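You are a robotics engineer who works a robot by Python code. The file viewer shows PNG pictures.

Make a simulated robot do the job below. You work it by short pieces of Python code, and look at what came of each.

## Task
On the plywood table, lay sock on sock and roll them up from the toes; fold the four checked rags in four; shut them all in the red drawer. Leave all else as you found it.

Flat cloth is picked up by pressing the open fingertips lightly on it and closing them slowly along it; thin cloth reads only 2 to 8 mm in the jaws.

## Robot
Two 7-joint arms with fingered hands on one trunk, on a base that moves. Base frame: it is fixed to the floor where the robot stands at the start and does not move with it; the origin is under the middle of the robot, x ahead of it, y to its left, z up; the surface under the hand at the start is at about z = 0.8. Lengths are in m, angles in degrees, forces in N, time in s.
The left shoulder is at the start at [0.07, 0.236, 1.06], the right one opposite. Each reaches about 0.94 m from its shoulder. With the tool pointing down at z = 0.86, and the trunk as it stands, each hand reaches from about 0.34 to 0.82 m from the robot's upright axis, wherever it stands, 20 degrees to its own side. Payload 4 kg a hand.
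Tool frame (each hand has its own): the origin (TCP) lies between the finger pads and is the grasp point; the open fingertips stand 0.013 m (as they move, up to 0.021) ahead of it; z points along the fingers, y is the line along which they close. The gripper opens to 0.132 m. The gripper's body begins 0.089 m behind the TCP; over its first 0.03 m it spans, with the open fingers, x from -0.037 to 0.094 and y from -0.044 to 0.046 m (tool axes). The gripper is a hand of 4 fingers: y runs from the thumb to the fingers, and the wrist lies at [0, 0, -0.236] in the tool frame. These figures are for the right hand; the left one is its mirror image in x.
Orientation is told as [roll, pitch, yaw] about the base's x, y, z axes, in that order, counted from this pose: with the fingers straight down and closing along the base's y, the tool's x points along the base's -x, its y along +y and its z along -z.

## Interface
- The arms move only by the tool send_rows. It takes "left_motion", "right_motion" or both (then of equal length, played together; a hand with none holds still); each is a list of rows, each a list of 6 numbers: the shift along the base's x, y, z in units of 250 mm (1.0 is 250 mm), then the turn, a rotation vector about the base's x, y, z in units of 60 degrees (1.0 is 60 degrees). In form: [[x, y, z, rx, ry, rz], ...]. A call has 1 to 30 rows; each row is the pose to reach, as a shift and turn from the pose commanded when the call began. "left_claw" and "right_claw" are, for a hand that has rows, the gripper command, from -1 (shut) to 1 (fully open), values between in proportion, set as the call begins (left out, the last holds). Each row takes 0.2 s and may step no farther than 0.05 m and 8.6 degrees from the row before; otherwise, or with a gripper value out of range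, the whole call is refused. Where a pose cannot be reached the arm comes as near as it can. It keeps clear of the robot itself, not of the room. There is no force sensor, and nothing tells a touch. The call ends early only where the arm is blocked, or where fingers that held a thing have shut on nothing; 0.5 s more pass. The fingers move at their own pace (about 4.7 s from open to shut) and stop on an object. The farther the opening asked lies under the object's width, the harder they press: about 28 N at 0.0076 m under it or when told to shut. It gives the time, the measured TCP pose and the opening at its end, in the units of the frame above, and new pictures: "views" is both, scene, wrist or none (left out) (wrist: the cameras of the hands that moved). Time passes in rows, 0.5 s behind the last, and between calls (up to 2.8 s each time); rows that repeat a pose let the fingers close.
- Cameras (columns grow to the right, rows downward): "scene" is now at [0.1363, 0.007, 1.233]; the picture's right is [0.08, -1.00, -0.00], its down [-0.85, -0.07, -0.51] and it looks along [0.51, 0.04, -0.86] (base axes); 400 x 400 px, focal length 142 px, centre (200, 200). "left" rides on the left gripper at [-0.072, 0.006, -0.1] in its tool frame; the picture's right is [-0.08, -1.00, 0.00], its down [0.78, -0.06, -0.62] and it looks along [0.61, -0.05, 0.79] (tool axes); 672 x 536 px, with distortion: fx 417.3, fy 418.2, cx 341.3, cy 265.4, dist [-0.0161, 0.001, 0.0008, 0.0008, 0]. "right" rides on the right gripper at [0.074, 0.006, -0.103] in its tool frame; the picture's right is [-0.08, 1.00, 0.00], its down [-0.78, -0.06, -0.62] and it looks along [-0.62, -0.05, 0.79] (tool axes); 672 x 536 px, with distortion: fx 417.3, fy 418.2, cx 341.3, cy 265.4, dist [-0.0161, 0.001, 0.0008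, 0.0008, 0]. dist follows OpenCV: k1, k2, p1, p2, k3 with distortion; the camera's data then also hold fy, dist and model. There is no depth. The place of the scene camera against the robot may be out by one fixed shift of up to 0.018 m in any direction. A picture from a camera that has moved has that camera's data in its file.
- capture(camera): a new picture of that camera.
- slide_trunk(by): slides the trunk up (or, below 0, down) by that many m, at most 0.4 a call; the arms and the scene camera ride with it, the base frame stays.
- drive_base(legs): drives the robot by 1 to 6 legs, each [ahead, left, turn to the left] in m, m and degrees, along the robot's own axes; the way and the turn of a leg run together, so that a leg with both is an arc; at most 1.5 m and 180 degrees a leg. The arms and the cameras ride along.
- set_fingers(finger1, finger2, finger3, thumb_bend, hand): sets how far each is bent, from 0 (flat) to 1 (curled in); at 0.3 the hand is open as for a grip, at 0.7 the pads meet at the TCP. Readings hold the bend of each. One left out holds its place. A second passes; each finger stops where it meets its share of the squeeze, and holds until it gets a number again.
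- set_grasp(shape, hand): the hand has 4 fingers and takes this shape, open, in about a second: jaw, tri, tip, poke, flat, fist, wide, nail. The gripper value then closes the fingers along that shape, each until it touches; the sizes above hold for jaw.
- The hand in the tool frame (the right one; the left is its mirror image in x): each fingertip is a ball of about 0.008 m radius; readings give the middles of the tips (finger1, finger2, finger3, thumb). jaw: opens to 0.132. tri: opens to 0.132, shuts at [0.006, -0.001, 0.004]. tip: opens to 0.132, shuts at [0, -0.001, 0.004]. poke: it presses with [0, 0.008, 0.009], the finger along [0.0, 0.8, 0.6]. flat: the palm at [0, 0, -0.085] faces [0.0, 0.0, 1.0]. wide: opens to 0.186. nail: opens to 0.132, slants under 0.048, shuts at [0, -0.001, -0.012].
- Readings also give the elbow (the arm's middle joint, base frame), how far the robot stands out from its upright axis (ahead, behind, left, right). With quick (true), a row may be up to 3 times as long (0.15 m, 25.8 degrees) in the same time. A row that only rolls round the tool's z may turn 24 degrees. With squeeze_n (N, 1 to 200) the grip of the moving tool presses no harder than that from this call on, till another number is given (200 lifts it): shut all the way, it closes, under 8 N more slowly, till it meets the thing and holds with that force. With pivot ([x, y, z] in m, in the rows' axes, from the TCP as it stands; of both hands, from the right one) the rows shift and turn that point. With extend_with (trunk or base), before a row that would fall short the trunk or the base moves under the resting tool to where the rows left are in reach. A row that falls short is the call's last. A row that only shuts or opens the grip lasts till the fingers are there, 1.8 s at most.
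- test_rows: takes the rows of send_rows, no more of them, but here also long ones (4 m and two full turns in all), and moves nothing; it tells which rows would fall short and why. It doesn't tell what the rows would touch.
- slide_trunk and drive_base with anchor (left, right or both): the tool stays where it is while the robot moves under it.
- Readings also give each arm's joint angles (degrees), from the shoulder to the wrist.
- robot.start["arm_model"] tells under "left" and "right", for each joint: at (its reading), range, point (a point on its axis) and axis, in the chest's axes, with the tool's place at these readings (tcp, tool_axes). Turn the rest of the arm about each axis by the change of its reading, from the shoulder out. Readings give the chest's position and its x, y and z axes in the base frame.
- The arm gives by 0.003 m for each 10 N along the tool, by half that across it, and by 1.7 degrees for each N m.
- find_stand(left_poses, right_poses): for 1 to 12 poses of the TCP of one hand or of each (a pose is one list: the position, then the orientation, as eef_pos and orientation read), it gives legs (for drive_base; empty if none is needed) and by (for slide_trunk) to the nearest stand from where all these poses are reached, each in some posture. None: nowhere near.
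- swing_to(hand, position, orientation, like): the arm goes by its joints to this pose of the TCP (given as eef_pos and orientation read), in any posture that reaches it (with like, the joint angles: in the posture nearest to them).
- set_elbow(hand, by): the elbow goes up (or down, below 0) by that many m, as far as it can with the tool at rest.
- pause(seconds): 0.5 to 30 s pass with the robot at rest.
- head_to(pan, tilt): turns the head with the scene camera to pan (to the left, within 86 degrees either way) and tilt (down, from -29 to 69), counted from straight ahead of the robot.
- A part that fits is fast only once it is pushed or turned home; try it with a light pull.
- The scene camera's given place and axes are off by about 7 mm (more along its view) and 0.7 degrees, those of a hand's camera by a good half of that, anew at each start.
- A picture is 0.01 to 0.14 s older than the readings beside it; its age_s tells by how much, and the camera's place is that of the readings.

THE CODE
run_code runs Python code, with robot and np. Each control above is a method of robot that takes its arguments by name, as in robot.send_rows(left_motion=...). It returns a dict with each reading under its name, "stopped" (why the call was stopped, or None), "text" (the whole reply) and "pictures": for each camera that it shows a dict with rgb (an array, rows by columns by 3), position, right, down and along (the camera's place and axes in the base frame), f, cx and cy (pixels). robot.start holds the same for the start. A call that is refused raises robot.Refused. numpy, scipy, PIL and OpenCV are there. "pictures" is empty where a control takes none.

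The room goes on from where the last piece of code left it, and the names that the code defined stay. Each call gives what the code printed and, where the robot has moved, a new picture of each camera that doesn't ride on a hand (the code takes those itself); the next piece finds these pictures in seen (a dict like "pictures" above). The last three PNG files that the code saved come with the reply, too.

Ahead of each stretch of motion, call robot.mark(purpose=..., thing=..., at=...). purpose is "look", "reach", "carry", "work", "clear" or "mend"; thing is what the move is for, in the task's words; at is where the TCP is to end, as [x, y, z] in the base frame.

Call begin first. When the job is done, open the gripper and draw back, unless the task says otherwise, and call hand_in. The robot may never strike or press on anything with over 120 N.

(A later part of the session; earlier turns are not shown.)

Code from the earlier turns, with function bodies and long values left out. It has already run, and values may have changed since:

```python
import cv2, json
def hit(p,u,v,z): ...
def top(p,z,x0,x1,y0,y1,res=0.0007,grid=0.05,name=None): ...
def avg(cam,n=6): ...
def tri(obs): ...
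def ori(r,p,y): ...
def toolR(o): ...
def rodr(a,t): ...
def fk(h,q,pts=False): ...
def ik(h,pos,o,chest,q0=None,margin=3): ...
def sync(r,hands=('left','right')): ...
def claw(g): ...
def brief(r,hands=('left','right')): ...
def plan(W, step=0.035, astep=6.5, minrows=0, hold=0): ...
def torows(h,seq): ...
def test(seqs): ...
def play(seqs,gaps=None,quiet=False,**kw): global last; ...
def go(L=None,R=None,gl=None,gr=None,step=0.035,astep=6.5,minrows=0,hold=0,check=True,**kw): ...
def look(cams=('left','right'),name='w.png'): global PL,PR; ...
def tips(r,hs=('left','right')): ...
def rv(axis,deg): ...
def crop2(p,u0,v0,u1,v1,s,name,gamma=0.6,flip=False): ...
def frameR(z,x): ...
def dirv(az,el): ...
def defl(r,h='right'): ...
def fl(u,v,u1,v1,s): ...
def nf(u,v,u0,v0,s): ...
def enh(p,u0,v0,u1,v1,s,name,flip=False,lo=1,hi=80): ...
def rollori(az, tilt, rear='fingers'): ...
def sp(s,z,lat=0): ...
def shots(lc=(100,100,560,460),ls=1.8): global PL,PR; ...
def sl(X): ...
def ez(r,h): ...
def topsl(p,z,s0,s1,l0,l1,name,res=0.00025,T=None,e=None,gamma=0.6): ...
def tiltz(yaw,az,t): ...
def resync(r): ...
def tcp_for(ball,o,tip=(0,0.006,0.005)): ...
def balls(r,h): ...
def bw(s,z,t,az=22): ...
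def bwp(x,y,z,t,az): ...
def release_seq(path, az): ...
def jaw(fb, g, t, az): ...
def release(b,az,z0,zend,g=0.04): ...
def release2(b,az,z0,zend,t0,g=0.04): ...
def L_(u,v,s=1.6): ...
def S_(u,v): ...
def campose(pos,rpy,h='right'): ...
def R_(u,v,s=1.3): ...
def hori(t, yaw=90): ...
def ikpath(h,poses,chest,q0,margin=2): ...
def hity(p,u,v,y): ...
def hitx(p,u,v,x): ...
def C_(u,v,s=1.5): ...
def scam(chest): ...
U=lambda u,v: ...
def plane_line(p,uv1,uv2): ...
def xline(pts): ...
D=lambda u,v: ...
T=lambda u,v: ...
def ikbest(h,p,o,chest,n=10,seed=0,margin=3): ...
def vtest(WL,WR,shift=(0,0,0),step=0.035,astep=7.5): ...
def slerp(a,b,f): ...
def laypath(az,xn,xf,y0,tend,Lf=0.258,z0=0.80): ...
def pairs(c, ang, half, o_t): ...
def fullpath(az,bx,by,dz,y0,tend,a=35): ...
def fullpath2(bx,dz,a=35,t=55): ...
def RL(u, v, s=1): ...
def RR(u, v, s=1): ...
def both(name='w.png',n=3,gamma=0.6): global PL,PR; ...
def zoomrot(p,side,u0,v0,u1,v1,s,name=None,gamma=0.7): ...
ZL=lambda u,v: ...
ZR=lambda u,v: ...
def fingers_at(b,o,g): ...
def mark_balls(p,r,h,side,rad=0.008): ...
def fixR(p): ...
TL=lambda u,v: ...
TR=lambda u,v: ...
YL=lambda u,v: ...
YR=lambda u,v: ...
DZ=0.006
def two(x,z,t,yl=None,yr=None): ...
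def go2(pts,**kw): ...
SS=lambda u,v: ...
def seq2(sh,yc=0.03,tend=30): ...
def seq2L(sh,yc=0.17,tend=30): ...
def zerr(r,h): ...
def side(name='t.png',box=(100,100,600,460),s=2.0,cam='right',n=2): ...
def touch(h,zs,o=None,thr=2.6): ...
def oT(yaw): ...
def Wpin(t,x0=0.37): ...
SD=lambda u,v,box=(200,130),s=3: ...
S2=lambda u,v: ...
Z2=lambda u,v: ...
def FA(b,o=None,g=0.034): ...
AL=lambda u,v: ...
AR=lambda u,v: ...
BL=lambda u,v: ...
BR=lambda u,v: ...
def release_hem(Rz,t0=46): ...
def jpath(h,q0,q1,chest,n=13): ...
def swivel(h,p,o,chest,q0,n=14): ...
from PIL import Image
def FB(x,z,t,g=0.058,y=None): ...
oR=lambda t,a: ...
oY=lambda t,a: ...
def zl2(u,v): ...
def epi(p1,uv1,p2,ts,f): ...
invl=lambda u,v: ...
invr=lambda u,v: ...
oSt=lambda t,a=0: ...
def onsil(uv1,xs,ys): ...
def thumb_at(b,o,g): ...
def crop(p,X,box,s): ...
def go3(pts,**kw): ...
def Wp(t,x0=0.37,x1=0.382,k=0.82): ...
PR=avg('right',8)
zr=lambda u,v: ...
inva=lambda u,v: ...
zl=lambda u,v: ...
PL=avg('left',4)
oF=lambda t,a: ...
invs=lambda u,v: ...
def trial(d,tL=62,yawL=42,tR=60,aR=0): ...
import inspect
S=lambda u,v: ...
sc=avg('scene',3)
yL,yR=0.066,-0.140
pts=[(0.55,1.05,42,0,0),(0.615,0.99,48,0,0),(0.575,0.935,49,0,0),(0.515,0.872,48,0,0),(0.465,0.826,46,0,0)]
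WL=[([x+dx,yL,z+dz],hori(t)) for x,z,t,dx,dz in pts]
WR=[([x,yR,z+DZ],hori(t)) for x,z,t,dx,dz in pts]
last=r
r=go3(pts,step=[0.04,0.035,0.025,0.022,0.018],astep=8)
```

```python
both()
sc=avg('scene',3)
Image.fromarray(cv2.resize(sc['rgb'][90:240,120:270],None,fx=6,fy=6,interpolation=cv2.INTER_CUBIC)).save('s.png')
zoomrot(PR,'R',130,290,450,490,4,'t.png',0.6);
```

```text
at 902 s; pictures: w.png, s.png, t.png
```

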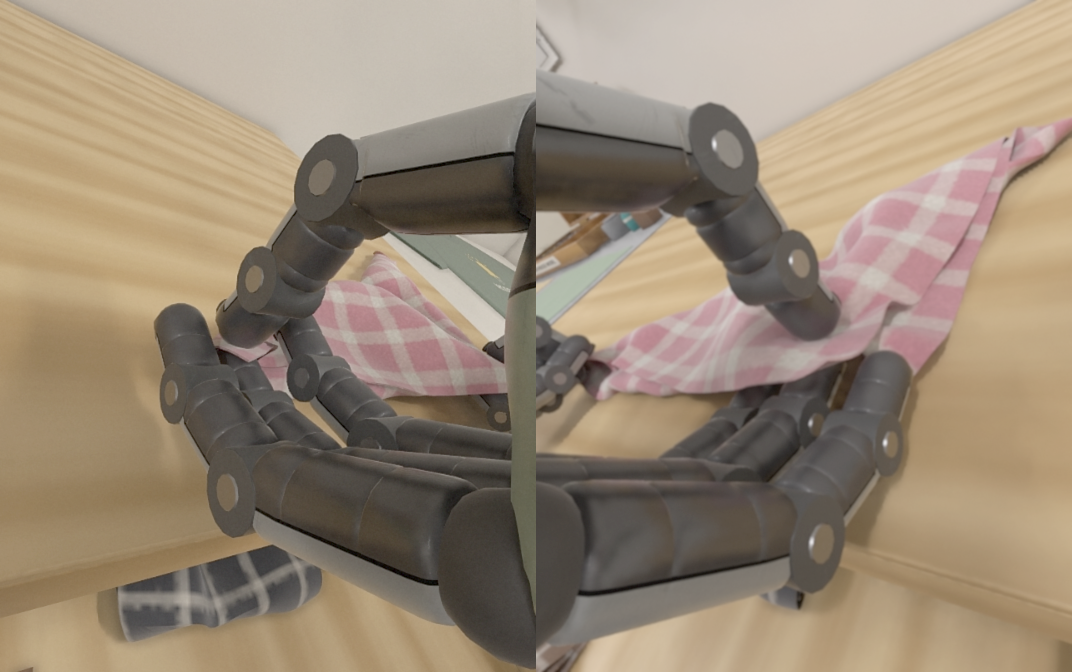

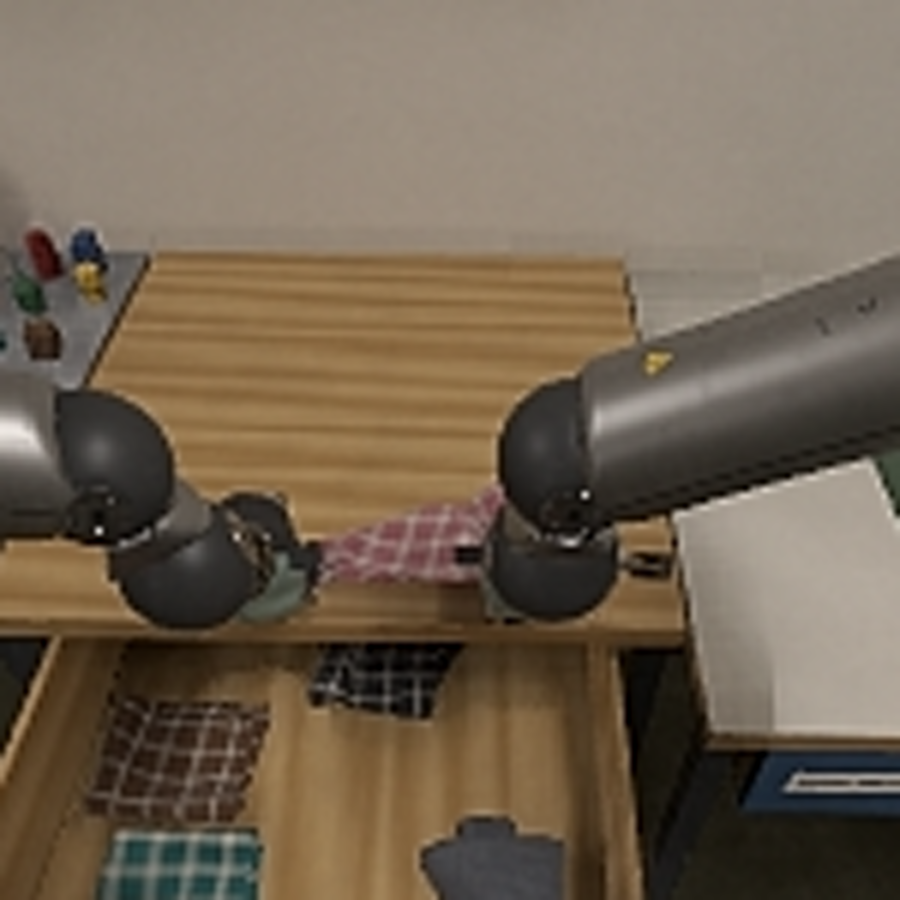

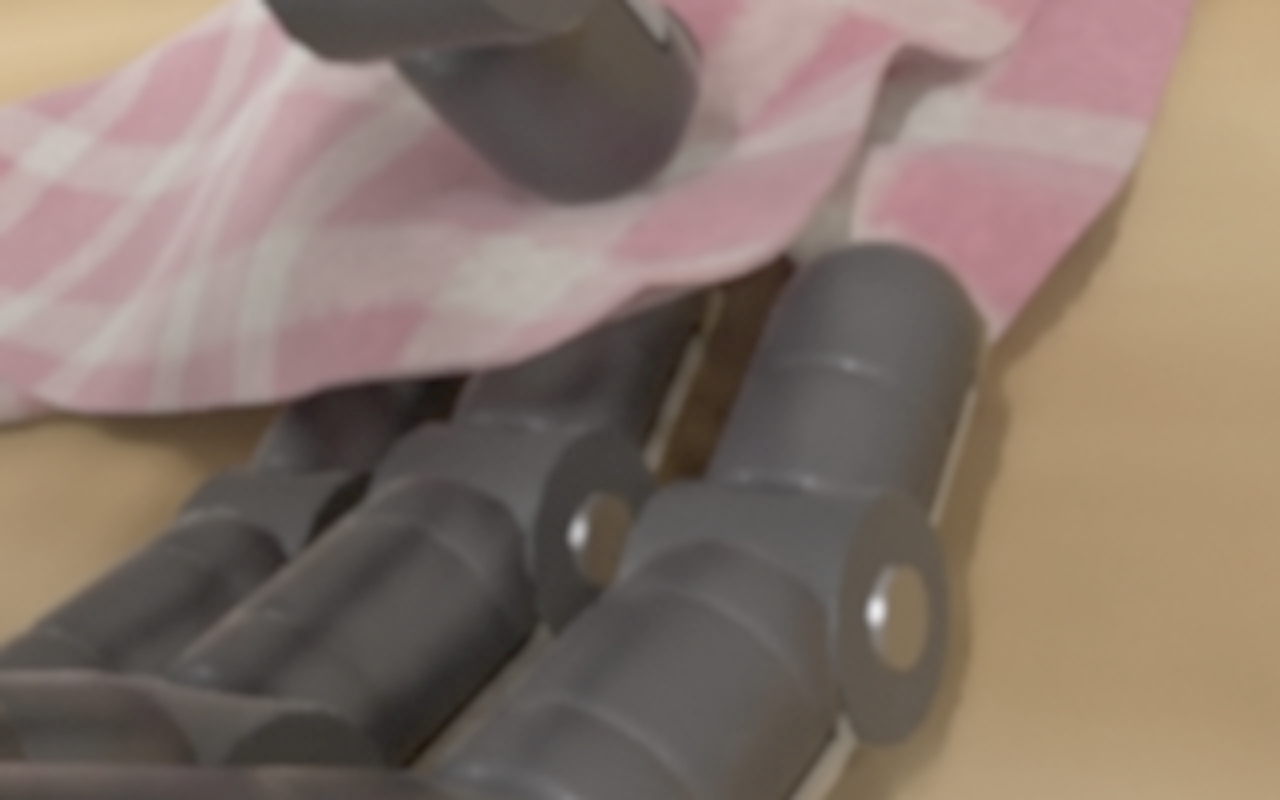

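```python
robot.mark(purpose='mend',thing='pink rag',at=[0.453,yR,0.832])
r=robot.set_fingers(finger2=0.675,thumb_bend=0.64,hand='right'); last=r
print({k:v for k,v in last.items() if 'right_bend' in k or 'right_finger' in k})
a1=zoomrot(avg('right',3),'R',130,250,450,450,3,None,0.6)
r=go(R=[([0.453,yR,0.832],hori(46))],step=0.006)
print({k:v for k,v in last.items() if 'right_bend' in k or 'right_finger' in k})
both()
a2=zoomrot(PR,'R',130,250,450,450,3,None,0.6)
Image.fromarray(np.vstack([a1,a2])).save('t.png')
```

```text
{'right_finger_gap': 0.025, 'right_bend': [0.66, 0.67, 0.66, 0.65], 'right_fingertips': [[0.0224, 0.0152, 0.0049], [0.0001, 0.0131, 0.0054], [-0.0239, 0.0153, 0.0058], [-0.0003, -0.0181, 0.0028]]}
right [ 0.4532 -0.1394  0.8326] [-44.8, 0.4, 90.8] err [0.2 0.6 0.6] gap 0.0258 q [105.3, 9.7, -124.6, 101.7, -55.0, -36.2, -1.8]
{'right_finger_gap': 0.0258, 'right_bend': [0.66, 0.67, 0.66, 0.64], 'right_fingertips': [[0.0224, 0.0152, 0.0049], [0.0001, 0.0131, 0.0054], [-0.0239, 0.0153, 0.0058], [-0.0002, -0.019, 0.004]]}
at 904 s; pictures: scene, w.png, t.png
```

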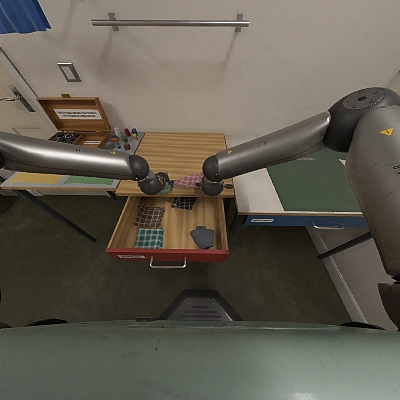

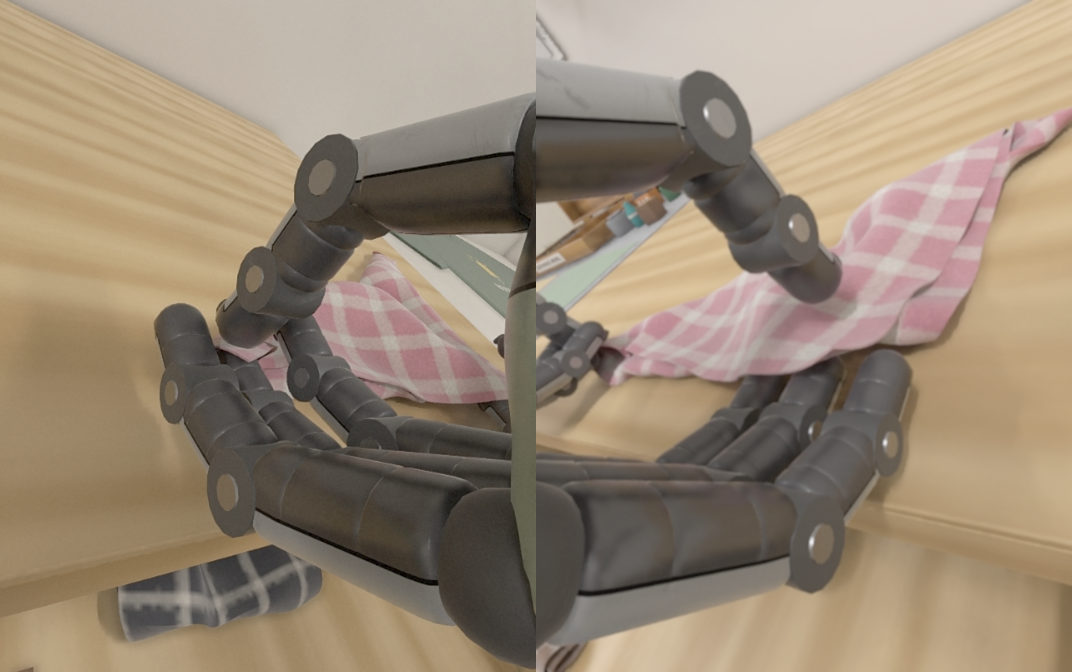

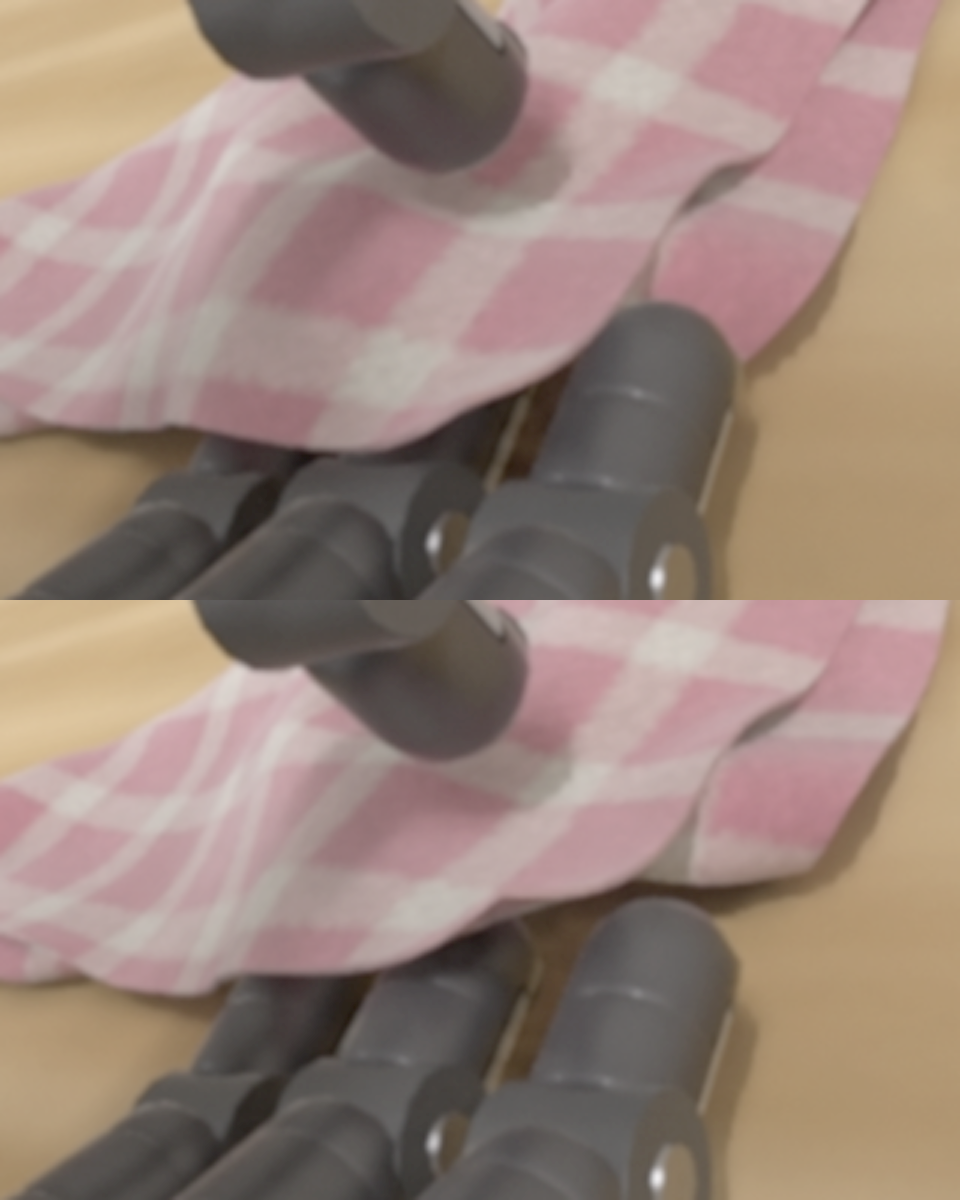

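```python
robot.mark(purpose='mend',thing='pink rag',at=[0.453,yR,0.832])
r=robot.set_fingers(finger1=0.66,finger2=0.74,finger3=0.66,thumb_bend=0.74,hand='right'); last=r
print({k:v for k,v in last.items() if 'right_bend' in k or 'right_finger' in k})
```

```text
{'right_finger_gap': 0.0179, 'right_bend': [0.66, 0.71, 0.66, 0.7], 'right_fingertips': [[0.0224, 0.0152, 0.0049], [-0.0003, 0.0077, 0.004], [-0.0239, 0.0153, 0.0058], [0.0001, -0.0087, 0.003]]}
at 906 s; pictures: scene
```

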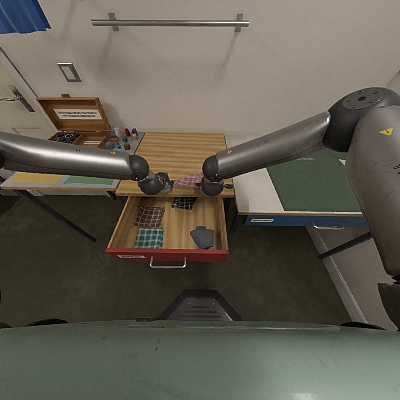

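```python
both()
zoomrot(PR,'R',130,250,450,450,4,'t.png',0.6);
```

```text
at 907 s; pictures: w.png, t.png
```

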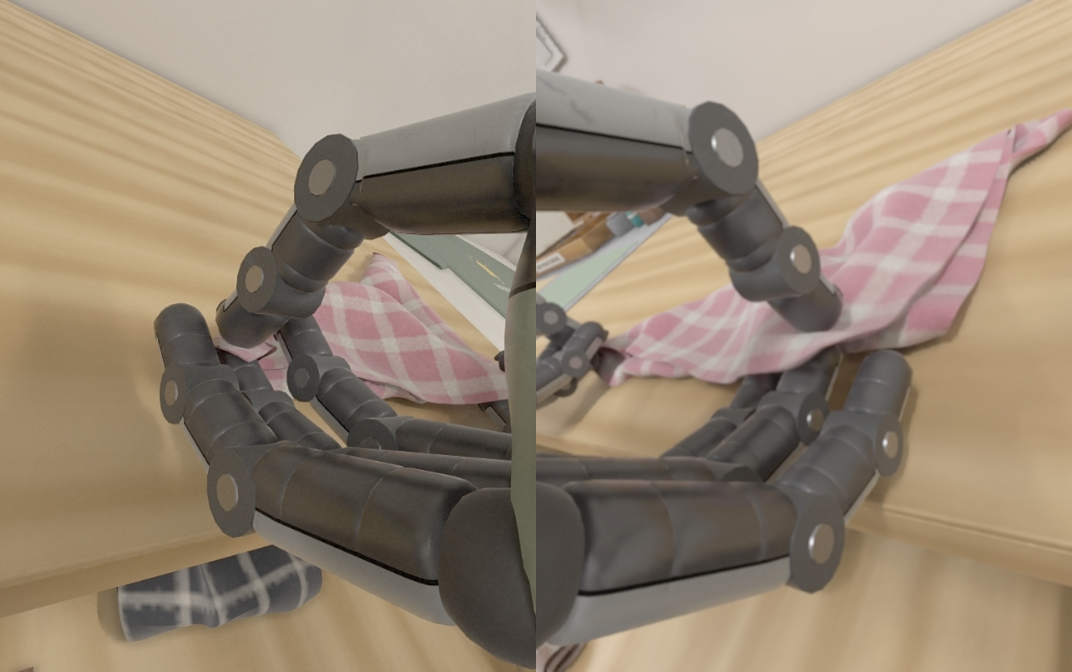

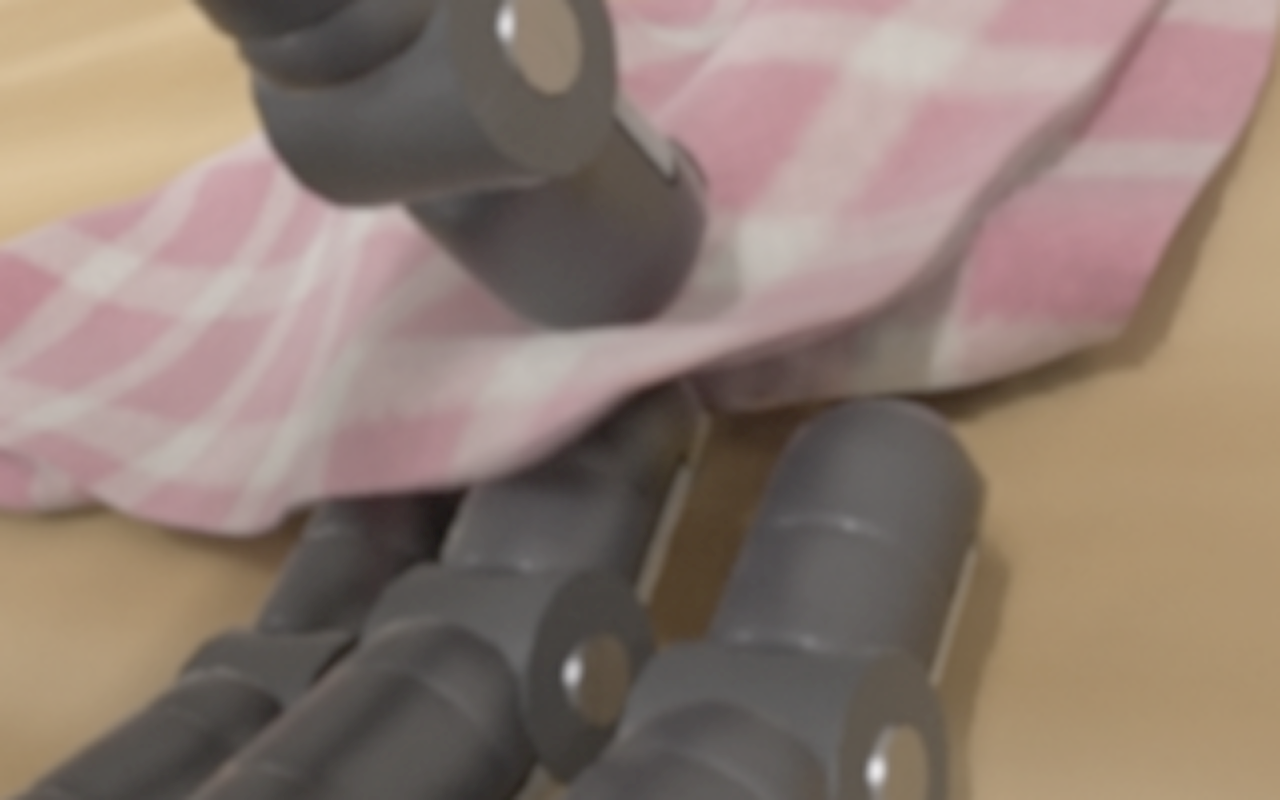

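```python
yL,yR=0.036,-0.180
WL=[([0.475,0.058,0.89],hori(49)),([0.47,0.042,1.0],hori(54)),([0.41,yL,1.095],hori(58))]
WR=[([0.470,-0.151,0.896],hori(49)),([0.47,-0.172,1.006],hori(54)),([0.41,yR,1.101],hori(58))]
print(vtest(WL,WR,step=0.03))
robot.mark(purpose='work',thing='pink rag',at=[0.41,yR,1.101])
r=go(L=WL,R=WR,step=[0.022,0.032,0.032])
print({k:v for k,v in last.items() if 'bend' in k or 'finger' in k})
```

```text
(10, 'every row is in reach')
left [0.4079 0.0363 1.0966] [-58.1, -0.1, 90.0] err [-2.1  0.3  1.6] gap 0.0 q [135.2, 33.4, -113.5, 129.5, -73.0, -27.8, 4.5]
right [ 0.4107 -0.1793  1.1013] [-56.7, 0.2, 90.7] err [0.7 0.7 0.3] gap 0.0171 q [136.7, 21.2, -113.3, 122.8, -70.9, -22.5, 8.8]
{'left_finger_gap': 0.0, 'left_bend': [0.73, 0.67, 0.75, 0.7], 'left_fingertips': [[-0.0226, 0.0004, 0.004], [-0.0001, 0.0114, 0.0081], [0.0232, -0.0039, 0.0027], [-0.0001, -0.0054, 0.0028]], 'right_finger_gap': 0.0171, 'right_bend': [0.66, 0.7, 0.66, 0.7], 'right_fingertips': [[0.0224, 0.0152, 0.0049], [-0.0003, 0.0077, 0.004], [-0.0239, 0.0153, 0.0058], [-0.0001, -0.0075, 0.0014]]}
at 914 s; pictures: scene
```

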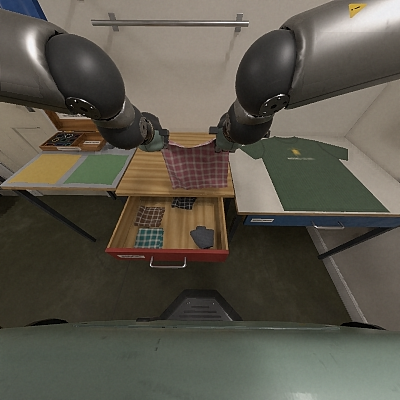

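```python
both()
sc=avg('scene',3)
Image.fromarray(cv2.resize(sc['rgb'][90:240,120:270],None,fx=6,fy=6,interpolation=cv2.INTER_CUBIC)).save('s.png')
```

```text
at 916 s; pictures: w.png, s.png
```

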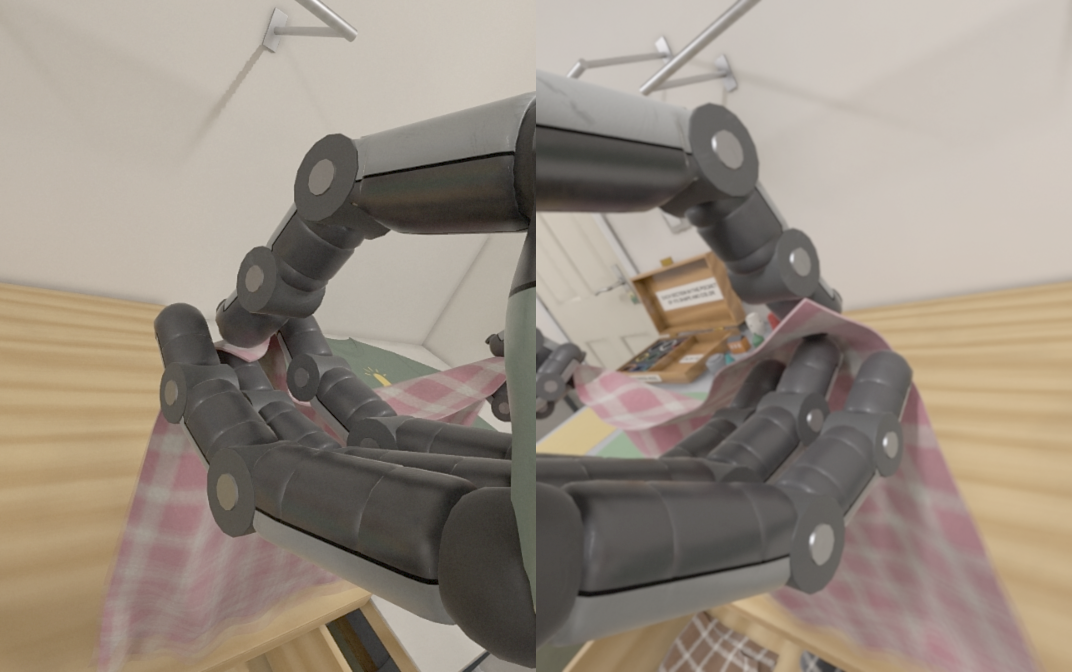

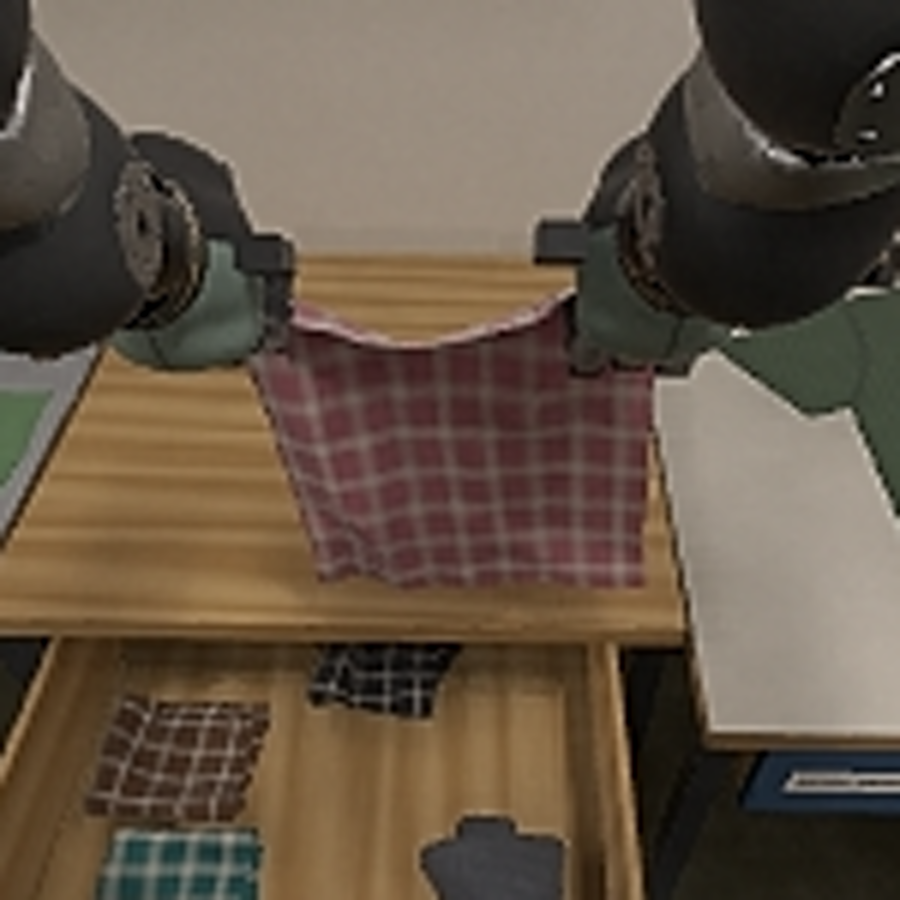

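```python
sc=avg('scene',5)
for u,v in [(318,580),(645,588),(400,347)]:
    print([np.round(hitx(sc,120+(u+.5)/6-.5,90+(v+.5)/6-.5,x),3) for x in (0.41,0.425,0.44)])
both()
zoomrot(PL,'L',190,300,360,400,6,'t.png',0.6);
```

```text
[array([0.41 , 0.022, 0.855]), array([0.425, 0.026, 0.84 ]), array([0.44 , 0.03 , 0.824])]
[array([ 0.41 , -0.235,  0.844]), array([ 0.425, -0.239,  0.828]), array([ 0.44 , -0.244,  0.812])]
[array([ 0.41 , -0.057,  1.055]), array([ 0.425, -0.056,  1.046]), array([ 0.44 , -0.054,  1.036])]
at 916 s; pictures: w.png, t.png
```

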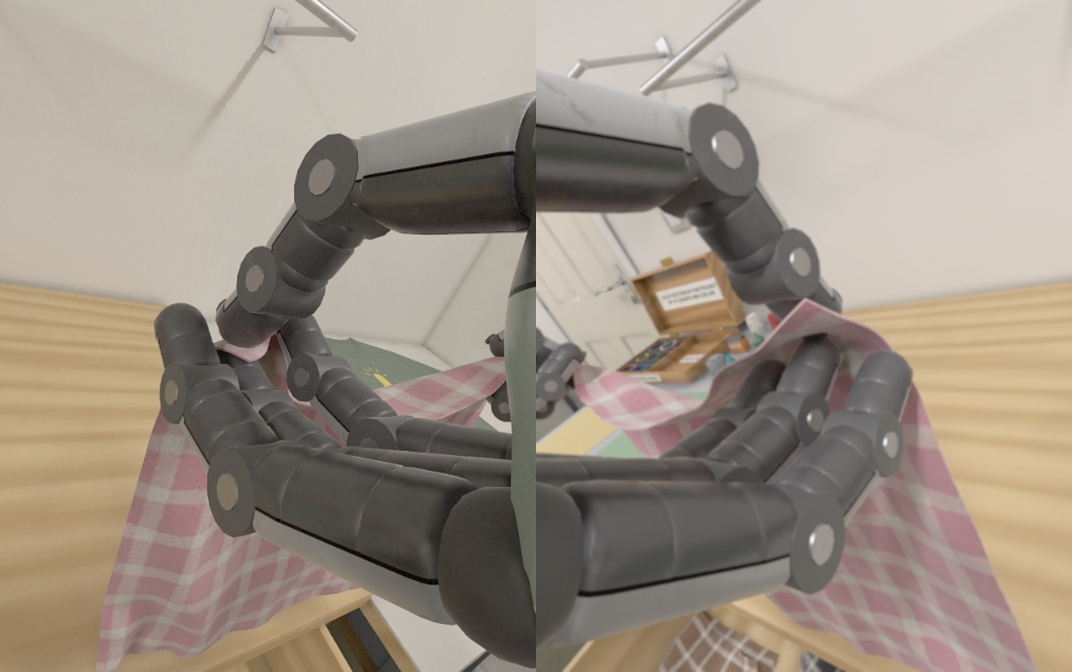

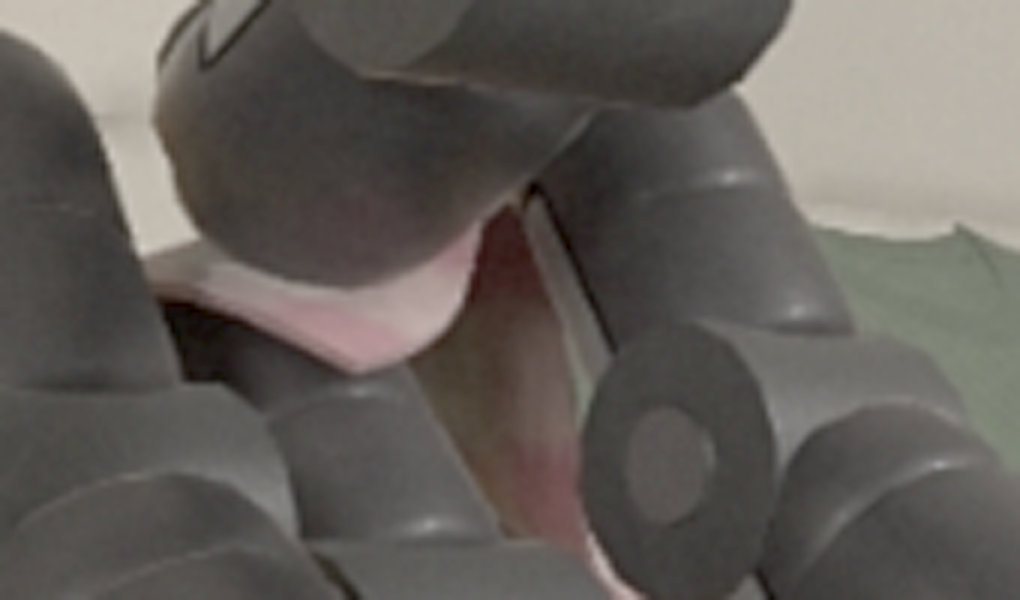

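```python
yL,yR=0.039,-0.182
robot.mark(purpose='work',thing='pink rag',at=[0.345,yR,1.021])
r=go3([(0.36,1.08,58,0,0.016),(0.345,1.012,58,0,0.022)],step=0.02)
```

```text
left [0.3425 0.0392 1.0358] [-58.2, 0.0, 89.9] err [-2.5  0.2  1.8] gap 0.0 q [139.2, 23.7, -123.6, 143.8, -73.8, -34.5, 27.9]
right [ 0.346  -0.1807  1.0181] [-56.9, 0.3, 90.5] err [1.  1.3 0.1] gap 0.0171 q [138.3, 8.7, -122.7, 136.6, -71.1, -30.8, 34.3]
at 918 s; pictures: scene
```

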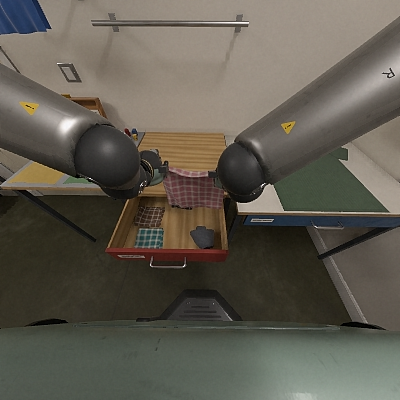

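```python
both()
sc=avg('scene',4)
Image.fromarray(cv2.resize(sc['rgb'][100:250,120:270],None,fx=6,fy=6,interpolation=cv2.INTER_CUBIC)).save('s.png')
```

```text
at 919 s; pictures: w.png, s.png
```

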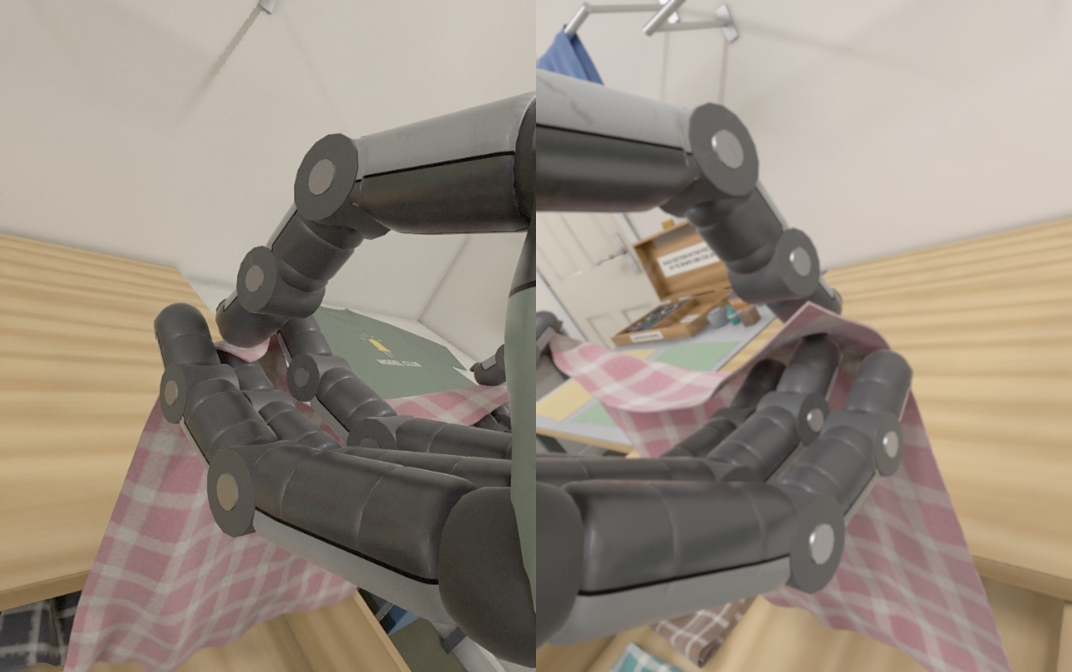

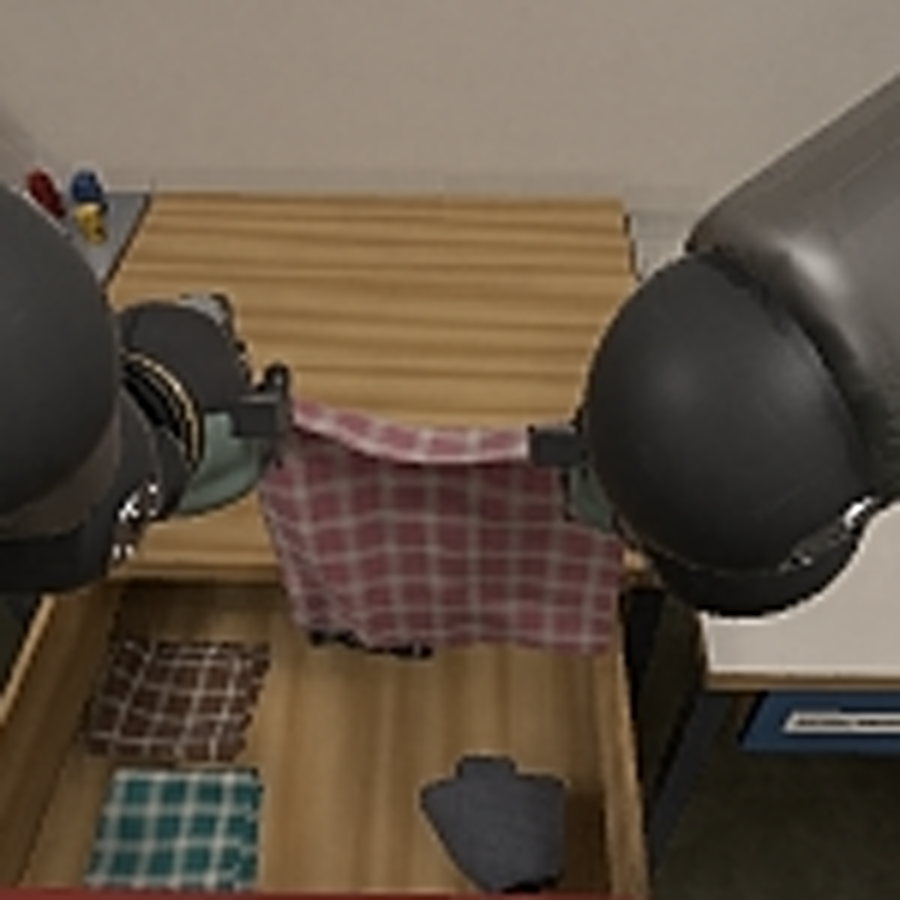

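```python
for u,v in [(305,640),(610,655),(450,645)]:
    print([np.round(hitx(sc,120+(u+.5)/6-.5,100+(v+.5)/6-.5,x),3) for x in (0.35,0.365,0.38)])
# left camera: lower left corner at rotated px (66,668); right camera lower right corner (1000,668)-536
def unrotL(u,v): return 671-v,u
def unrotR(u,v): return v,535-u
print(tri([(PL,*unrotL(66,669)),(sc,120+(305.5)/6-.5,100+640.5/6-.5)]))
```

```text
[array([0.35 , 0.037, 0.779]), array([0.365, 0.043, 0.758]), array([0.38 , 0.048, 0.737])]
[array([ 0.35 , -0.212,  0.755]), array([ 0.365, -0.216,  0.733]), array([ 0.38 , -0.22 ,  0.711])]
[array([ 0.35 , -0.079,  0.771]), array([ 0.365, -0.078,  0.749]), array([ 0.38 , -0.078,  0.728])]
(array([0.3758, 0.0395, 0.7567]), [array([-18.7,  -7.1]), array([ 0.9, -1.6])])
at 919 s; pictures: none, as the robot has not moved
```

```python
robot.mark(purpose='work',thing='pink rag',at=[0.575,yR,0.914])
r=go3([(0.39,1.002,56,0,0.018),(0.46,0.982,56,0.004,0.018),(0.53,0.94,55,0.011,0.015),(0.575,0.908,55,0.011,0.015)],step=0.018)
```

```text
left [0.5858 0.0391 0.9233] [-55.1, 0.1, 90.0] err [-0.2  0.1  0.3] gap 0.0 q [108.8, 26.2, -124.8, 92.3, -38.4, -34.3, -29.1]
right [ 0.576  -0.181   0.9138] [-53.9, 0.4, 90.9] err [ 1.   1.  -0.2] gap 0.0171 q [108.4, 15.3, -124.9, 88.3, -42.4, -32.8, -21.8]
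at 923 s; pictures: scene
```

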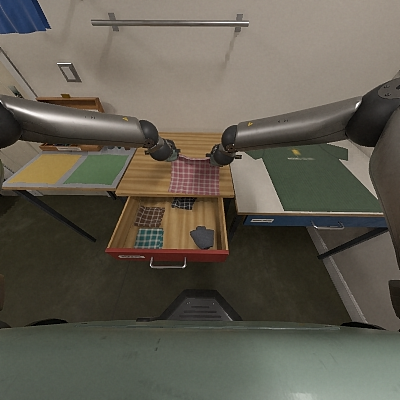

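```python
both()
sc=avg('scene',4)
Image.fromarray(cv2.resize(sc['rgb'][100:250,120:270],None,fx=6,fy=6,interpolation=cv2.INTER_CUBIC)).save('s.png')
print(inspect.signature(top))
```

```text
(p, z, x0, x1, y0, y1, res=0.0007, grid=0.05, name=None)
at 923 s; pictures: w.png, s.png
```

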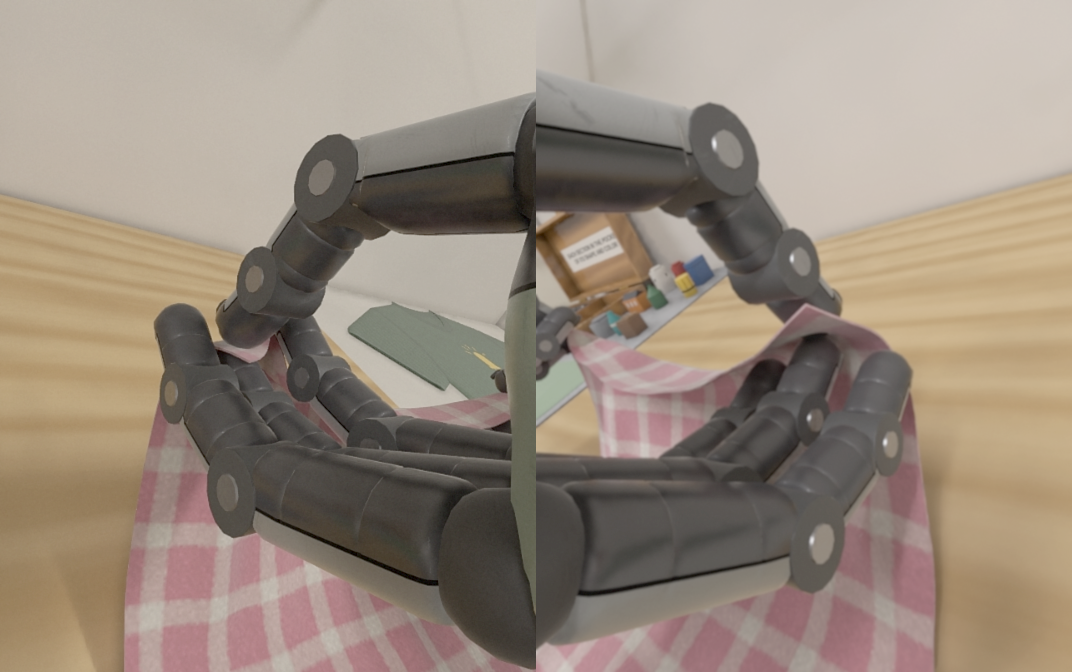

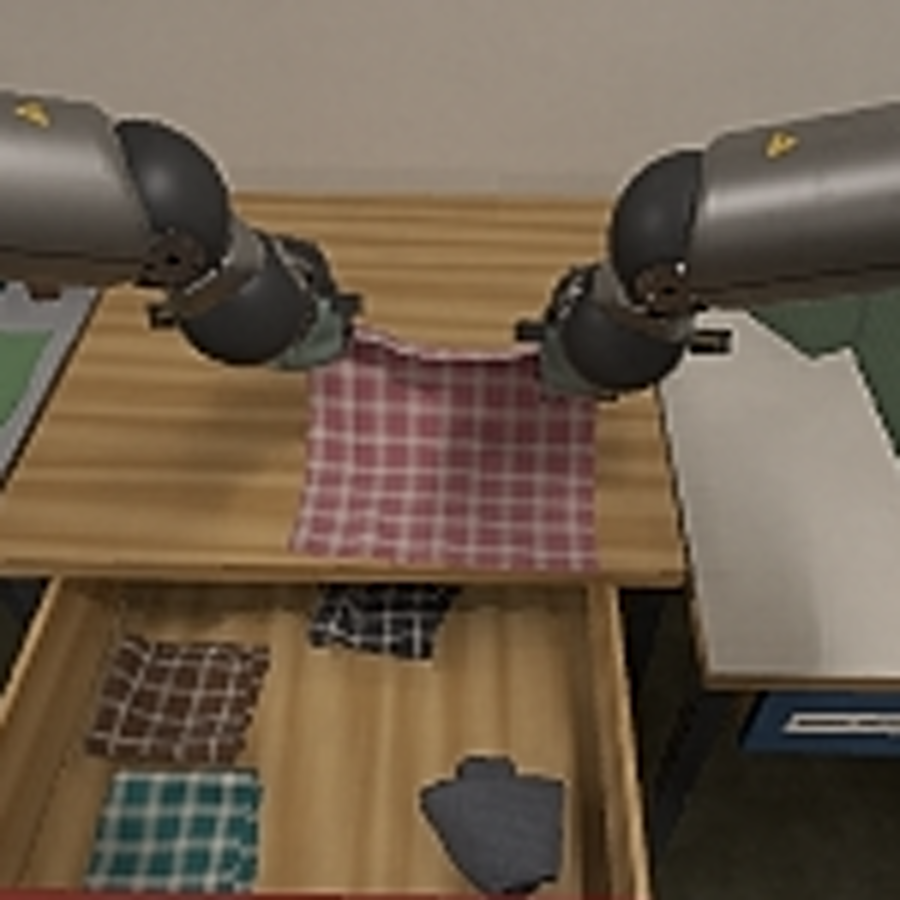

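```python
sc=avg('scene',6)
top(sc,0.80,0.37,0.65,-0.32,0.14,res=0.0005,name='t.png');
for u,v in [(289,549),(597,570),(682,575),(100,563)]:
    print(np.round(hit(sc,120+(u+.5)/6-.5,100+(v+.5)/6-.5,0.80),4))
```

```text
[0.4305 0.0568 0.8   ]
[ 0.4051 -0.201   0.8   ]
[ 0.3992 -0.2705  0.8   ]
[0.4163 0.2121 0.8   ]
at 923 s; pictures: t.png
```

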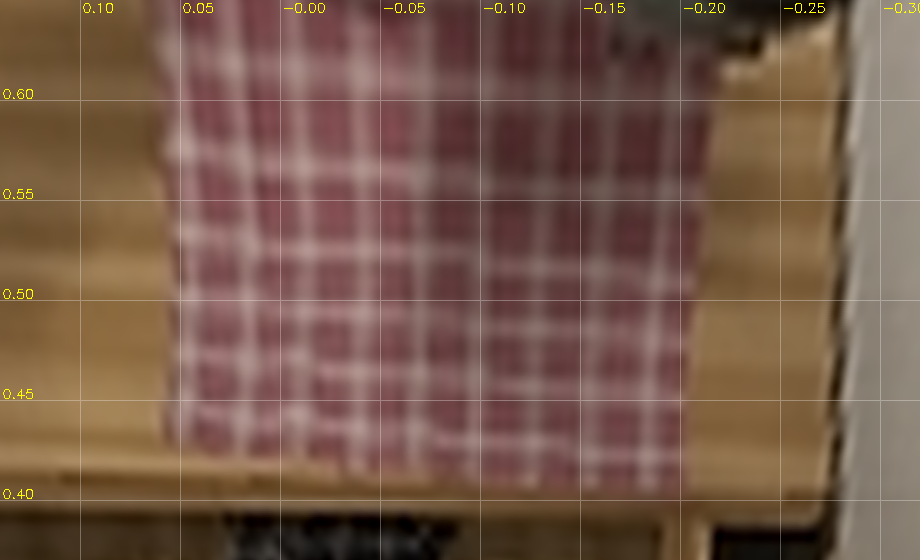

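```python
robot.mark(purpose='work',thing='pink rag',at=[0.50,yR,0.861])
r=go3([(0.597,0.906,55,0.0,0.014),(0.590,0.896,54,-0.003,0.014),(0.540,0.878,52,-0.008,0.012),(0.500,0.855,50,-0.012,0.006)],step=[0.012,0.012,0.018,0.018])
```

```text
left [0.4871 0.0397 0.8626] [-50.3, -0.1, 89.8] err [-0.9  0.7  1.6] gap 0.0 q [106.4, 30.0, -125.6, 108.3, -44.8, -43.3, -19.9]
right [ 0.5009 -0.1804  0.8607] [-49.0, 0.5, 90.6] err [ 0.9  1.6 -0.3] gap 0.0171 q [105.8, 17.1, -124.3, 99.5, -48.8, -38.1, -13.3]
at 926 s; pictures: scene
```

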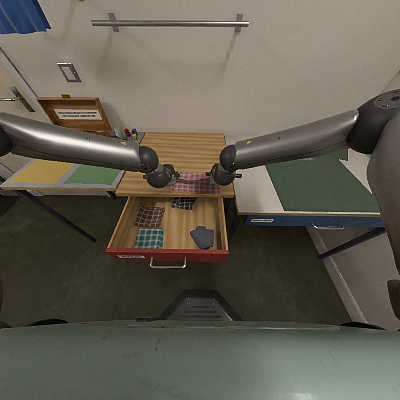

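```python
both()
sc=avg('scene',4)
Image.fromarray(cv2.resize(sc['rgb'][100:250,120:270],None,fx=6,fy=6,interpolation=cv2.INTER_CUBIC)).save('s.png')
a=top(PL,0.7975,0.40,0.60,-0.02,0.12,res=0.0003,grid=0.01)
b=top(fixR(PR),0.8035,0.40,0.60,-0.26,-0.12,res=0.0003,grid=0.01)
Image.fromarray(np.hstack([np.array(a),np.array(b)])).save('t.png')
```

```text
at 926 s; pictures: w.png, s.png, t.png
```

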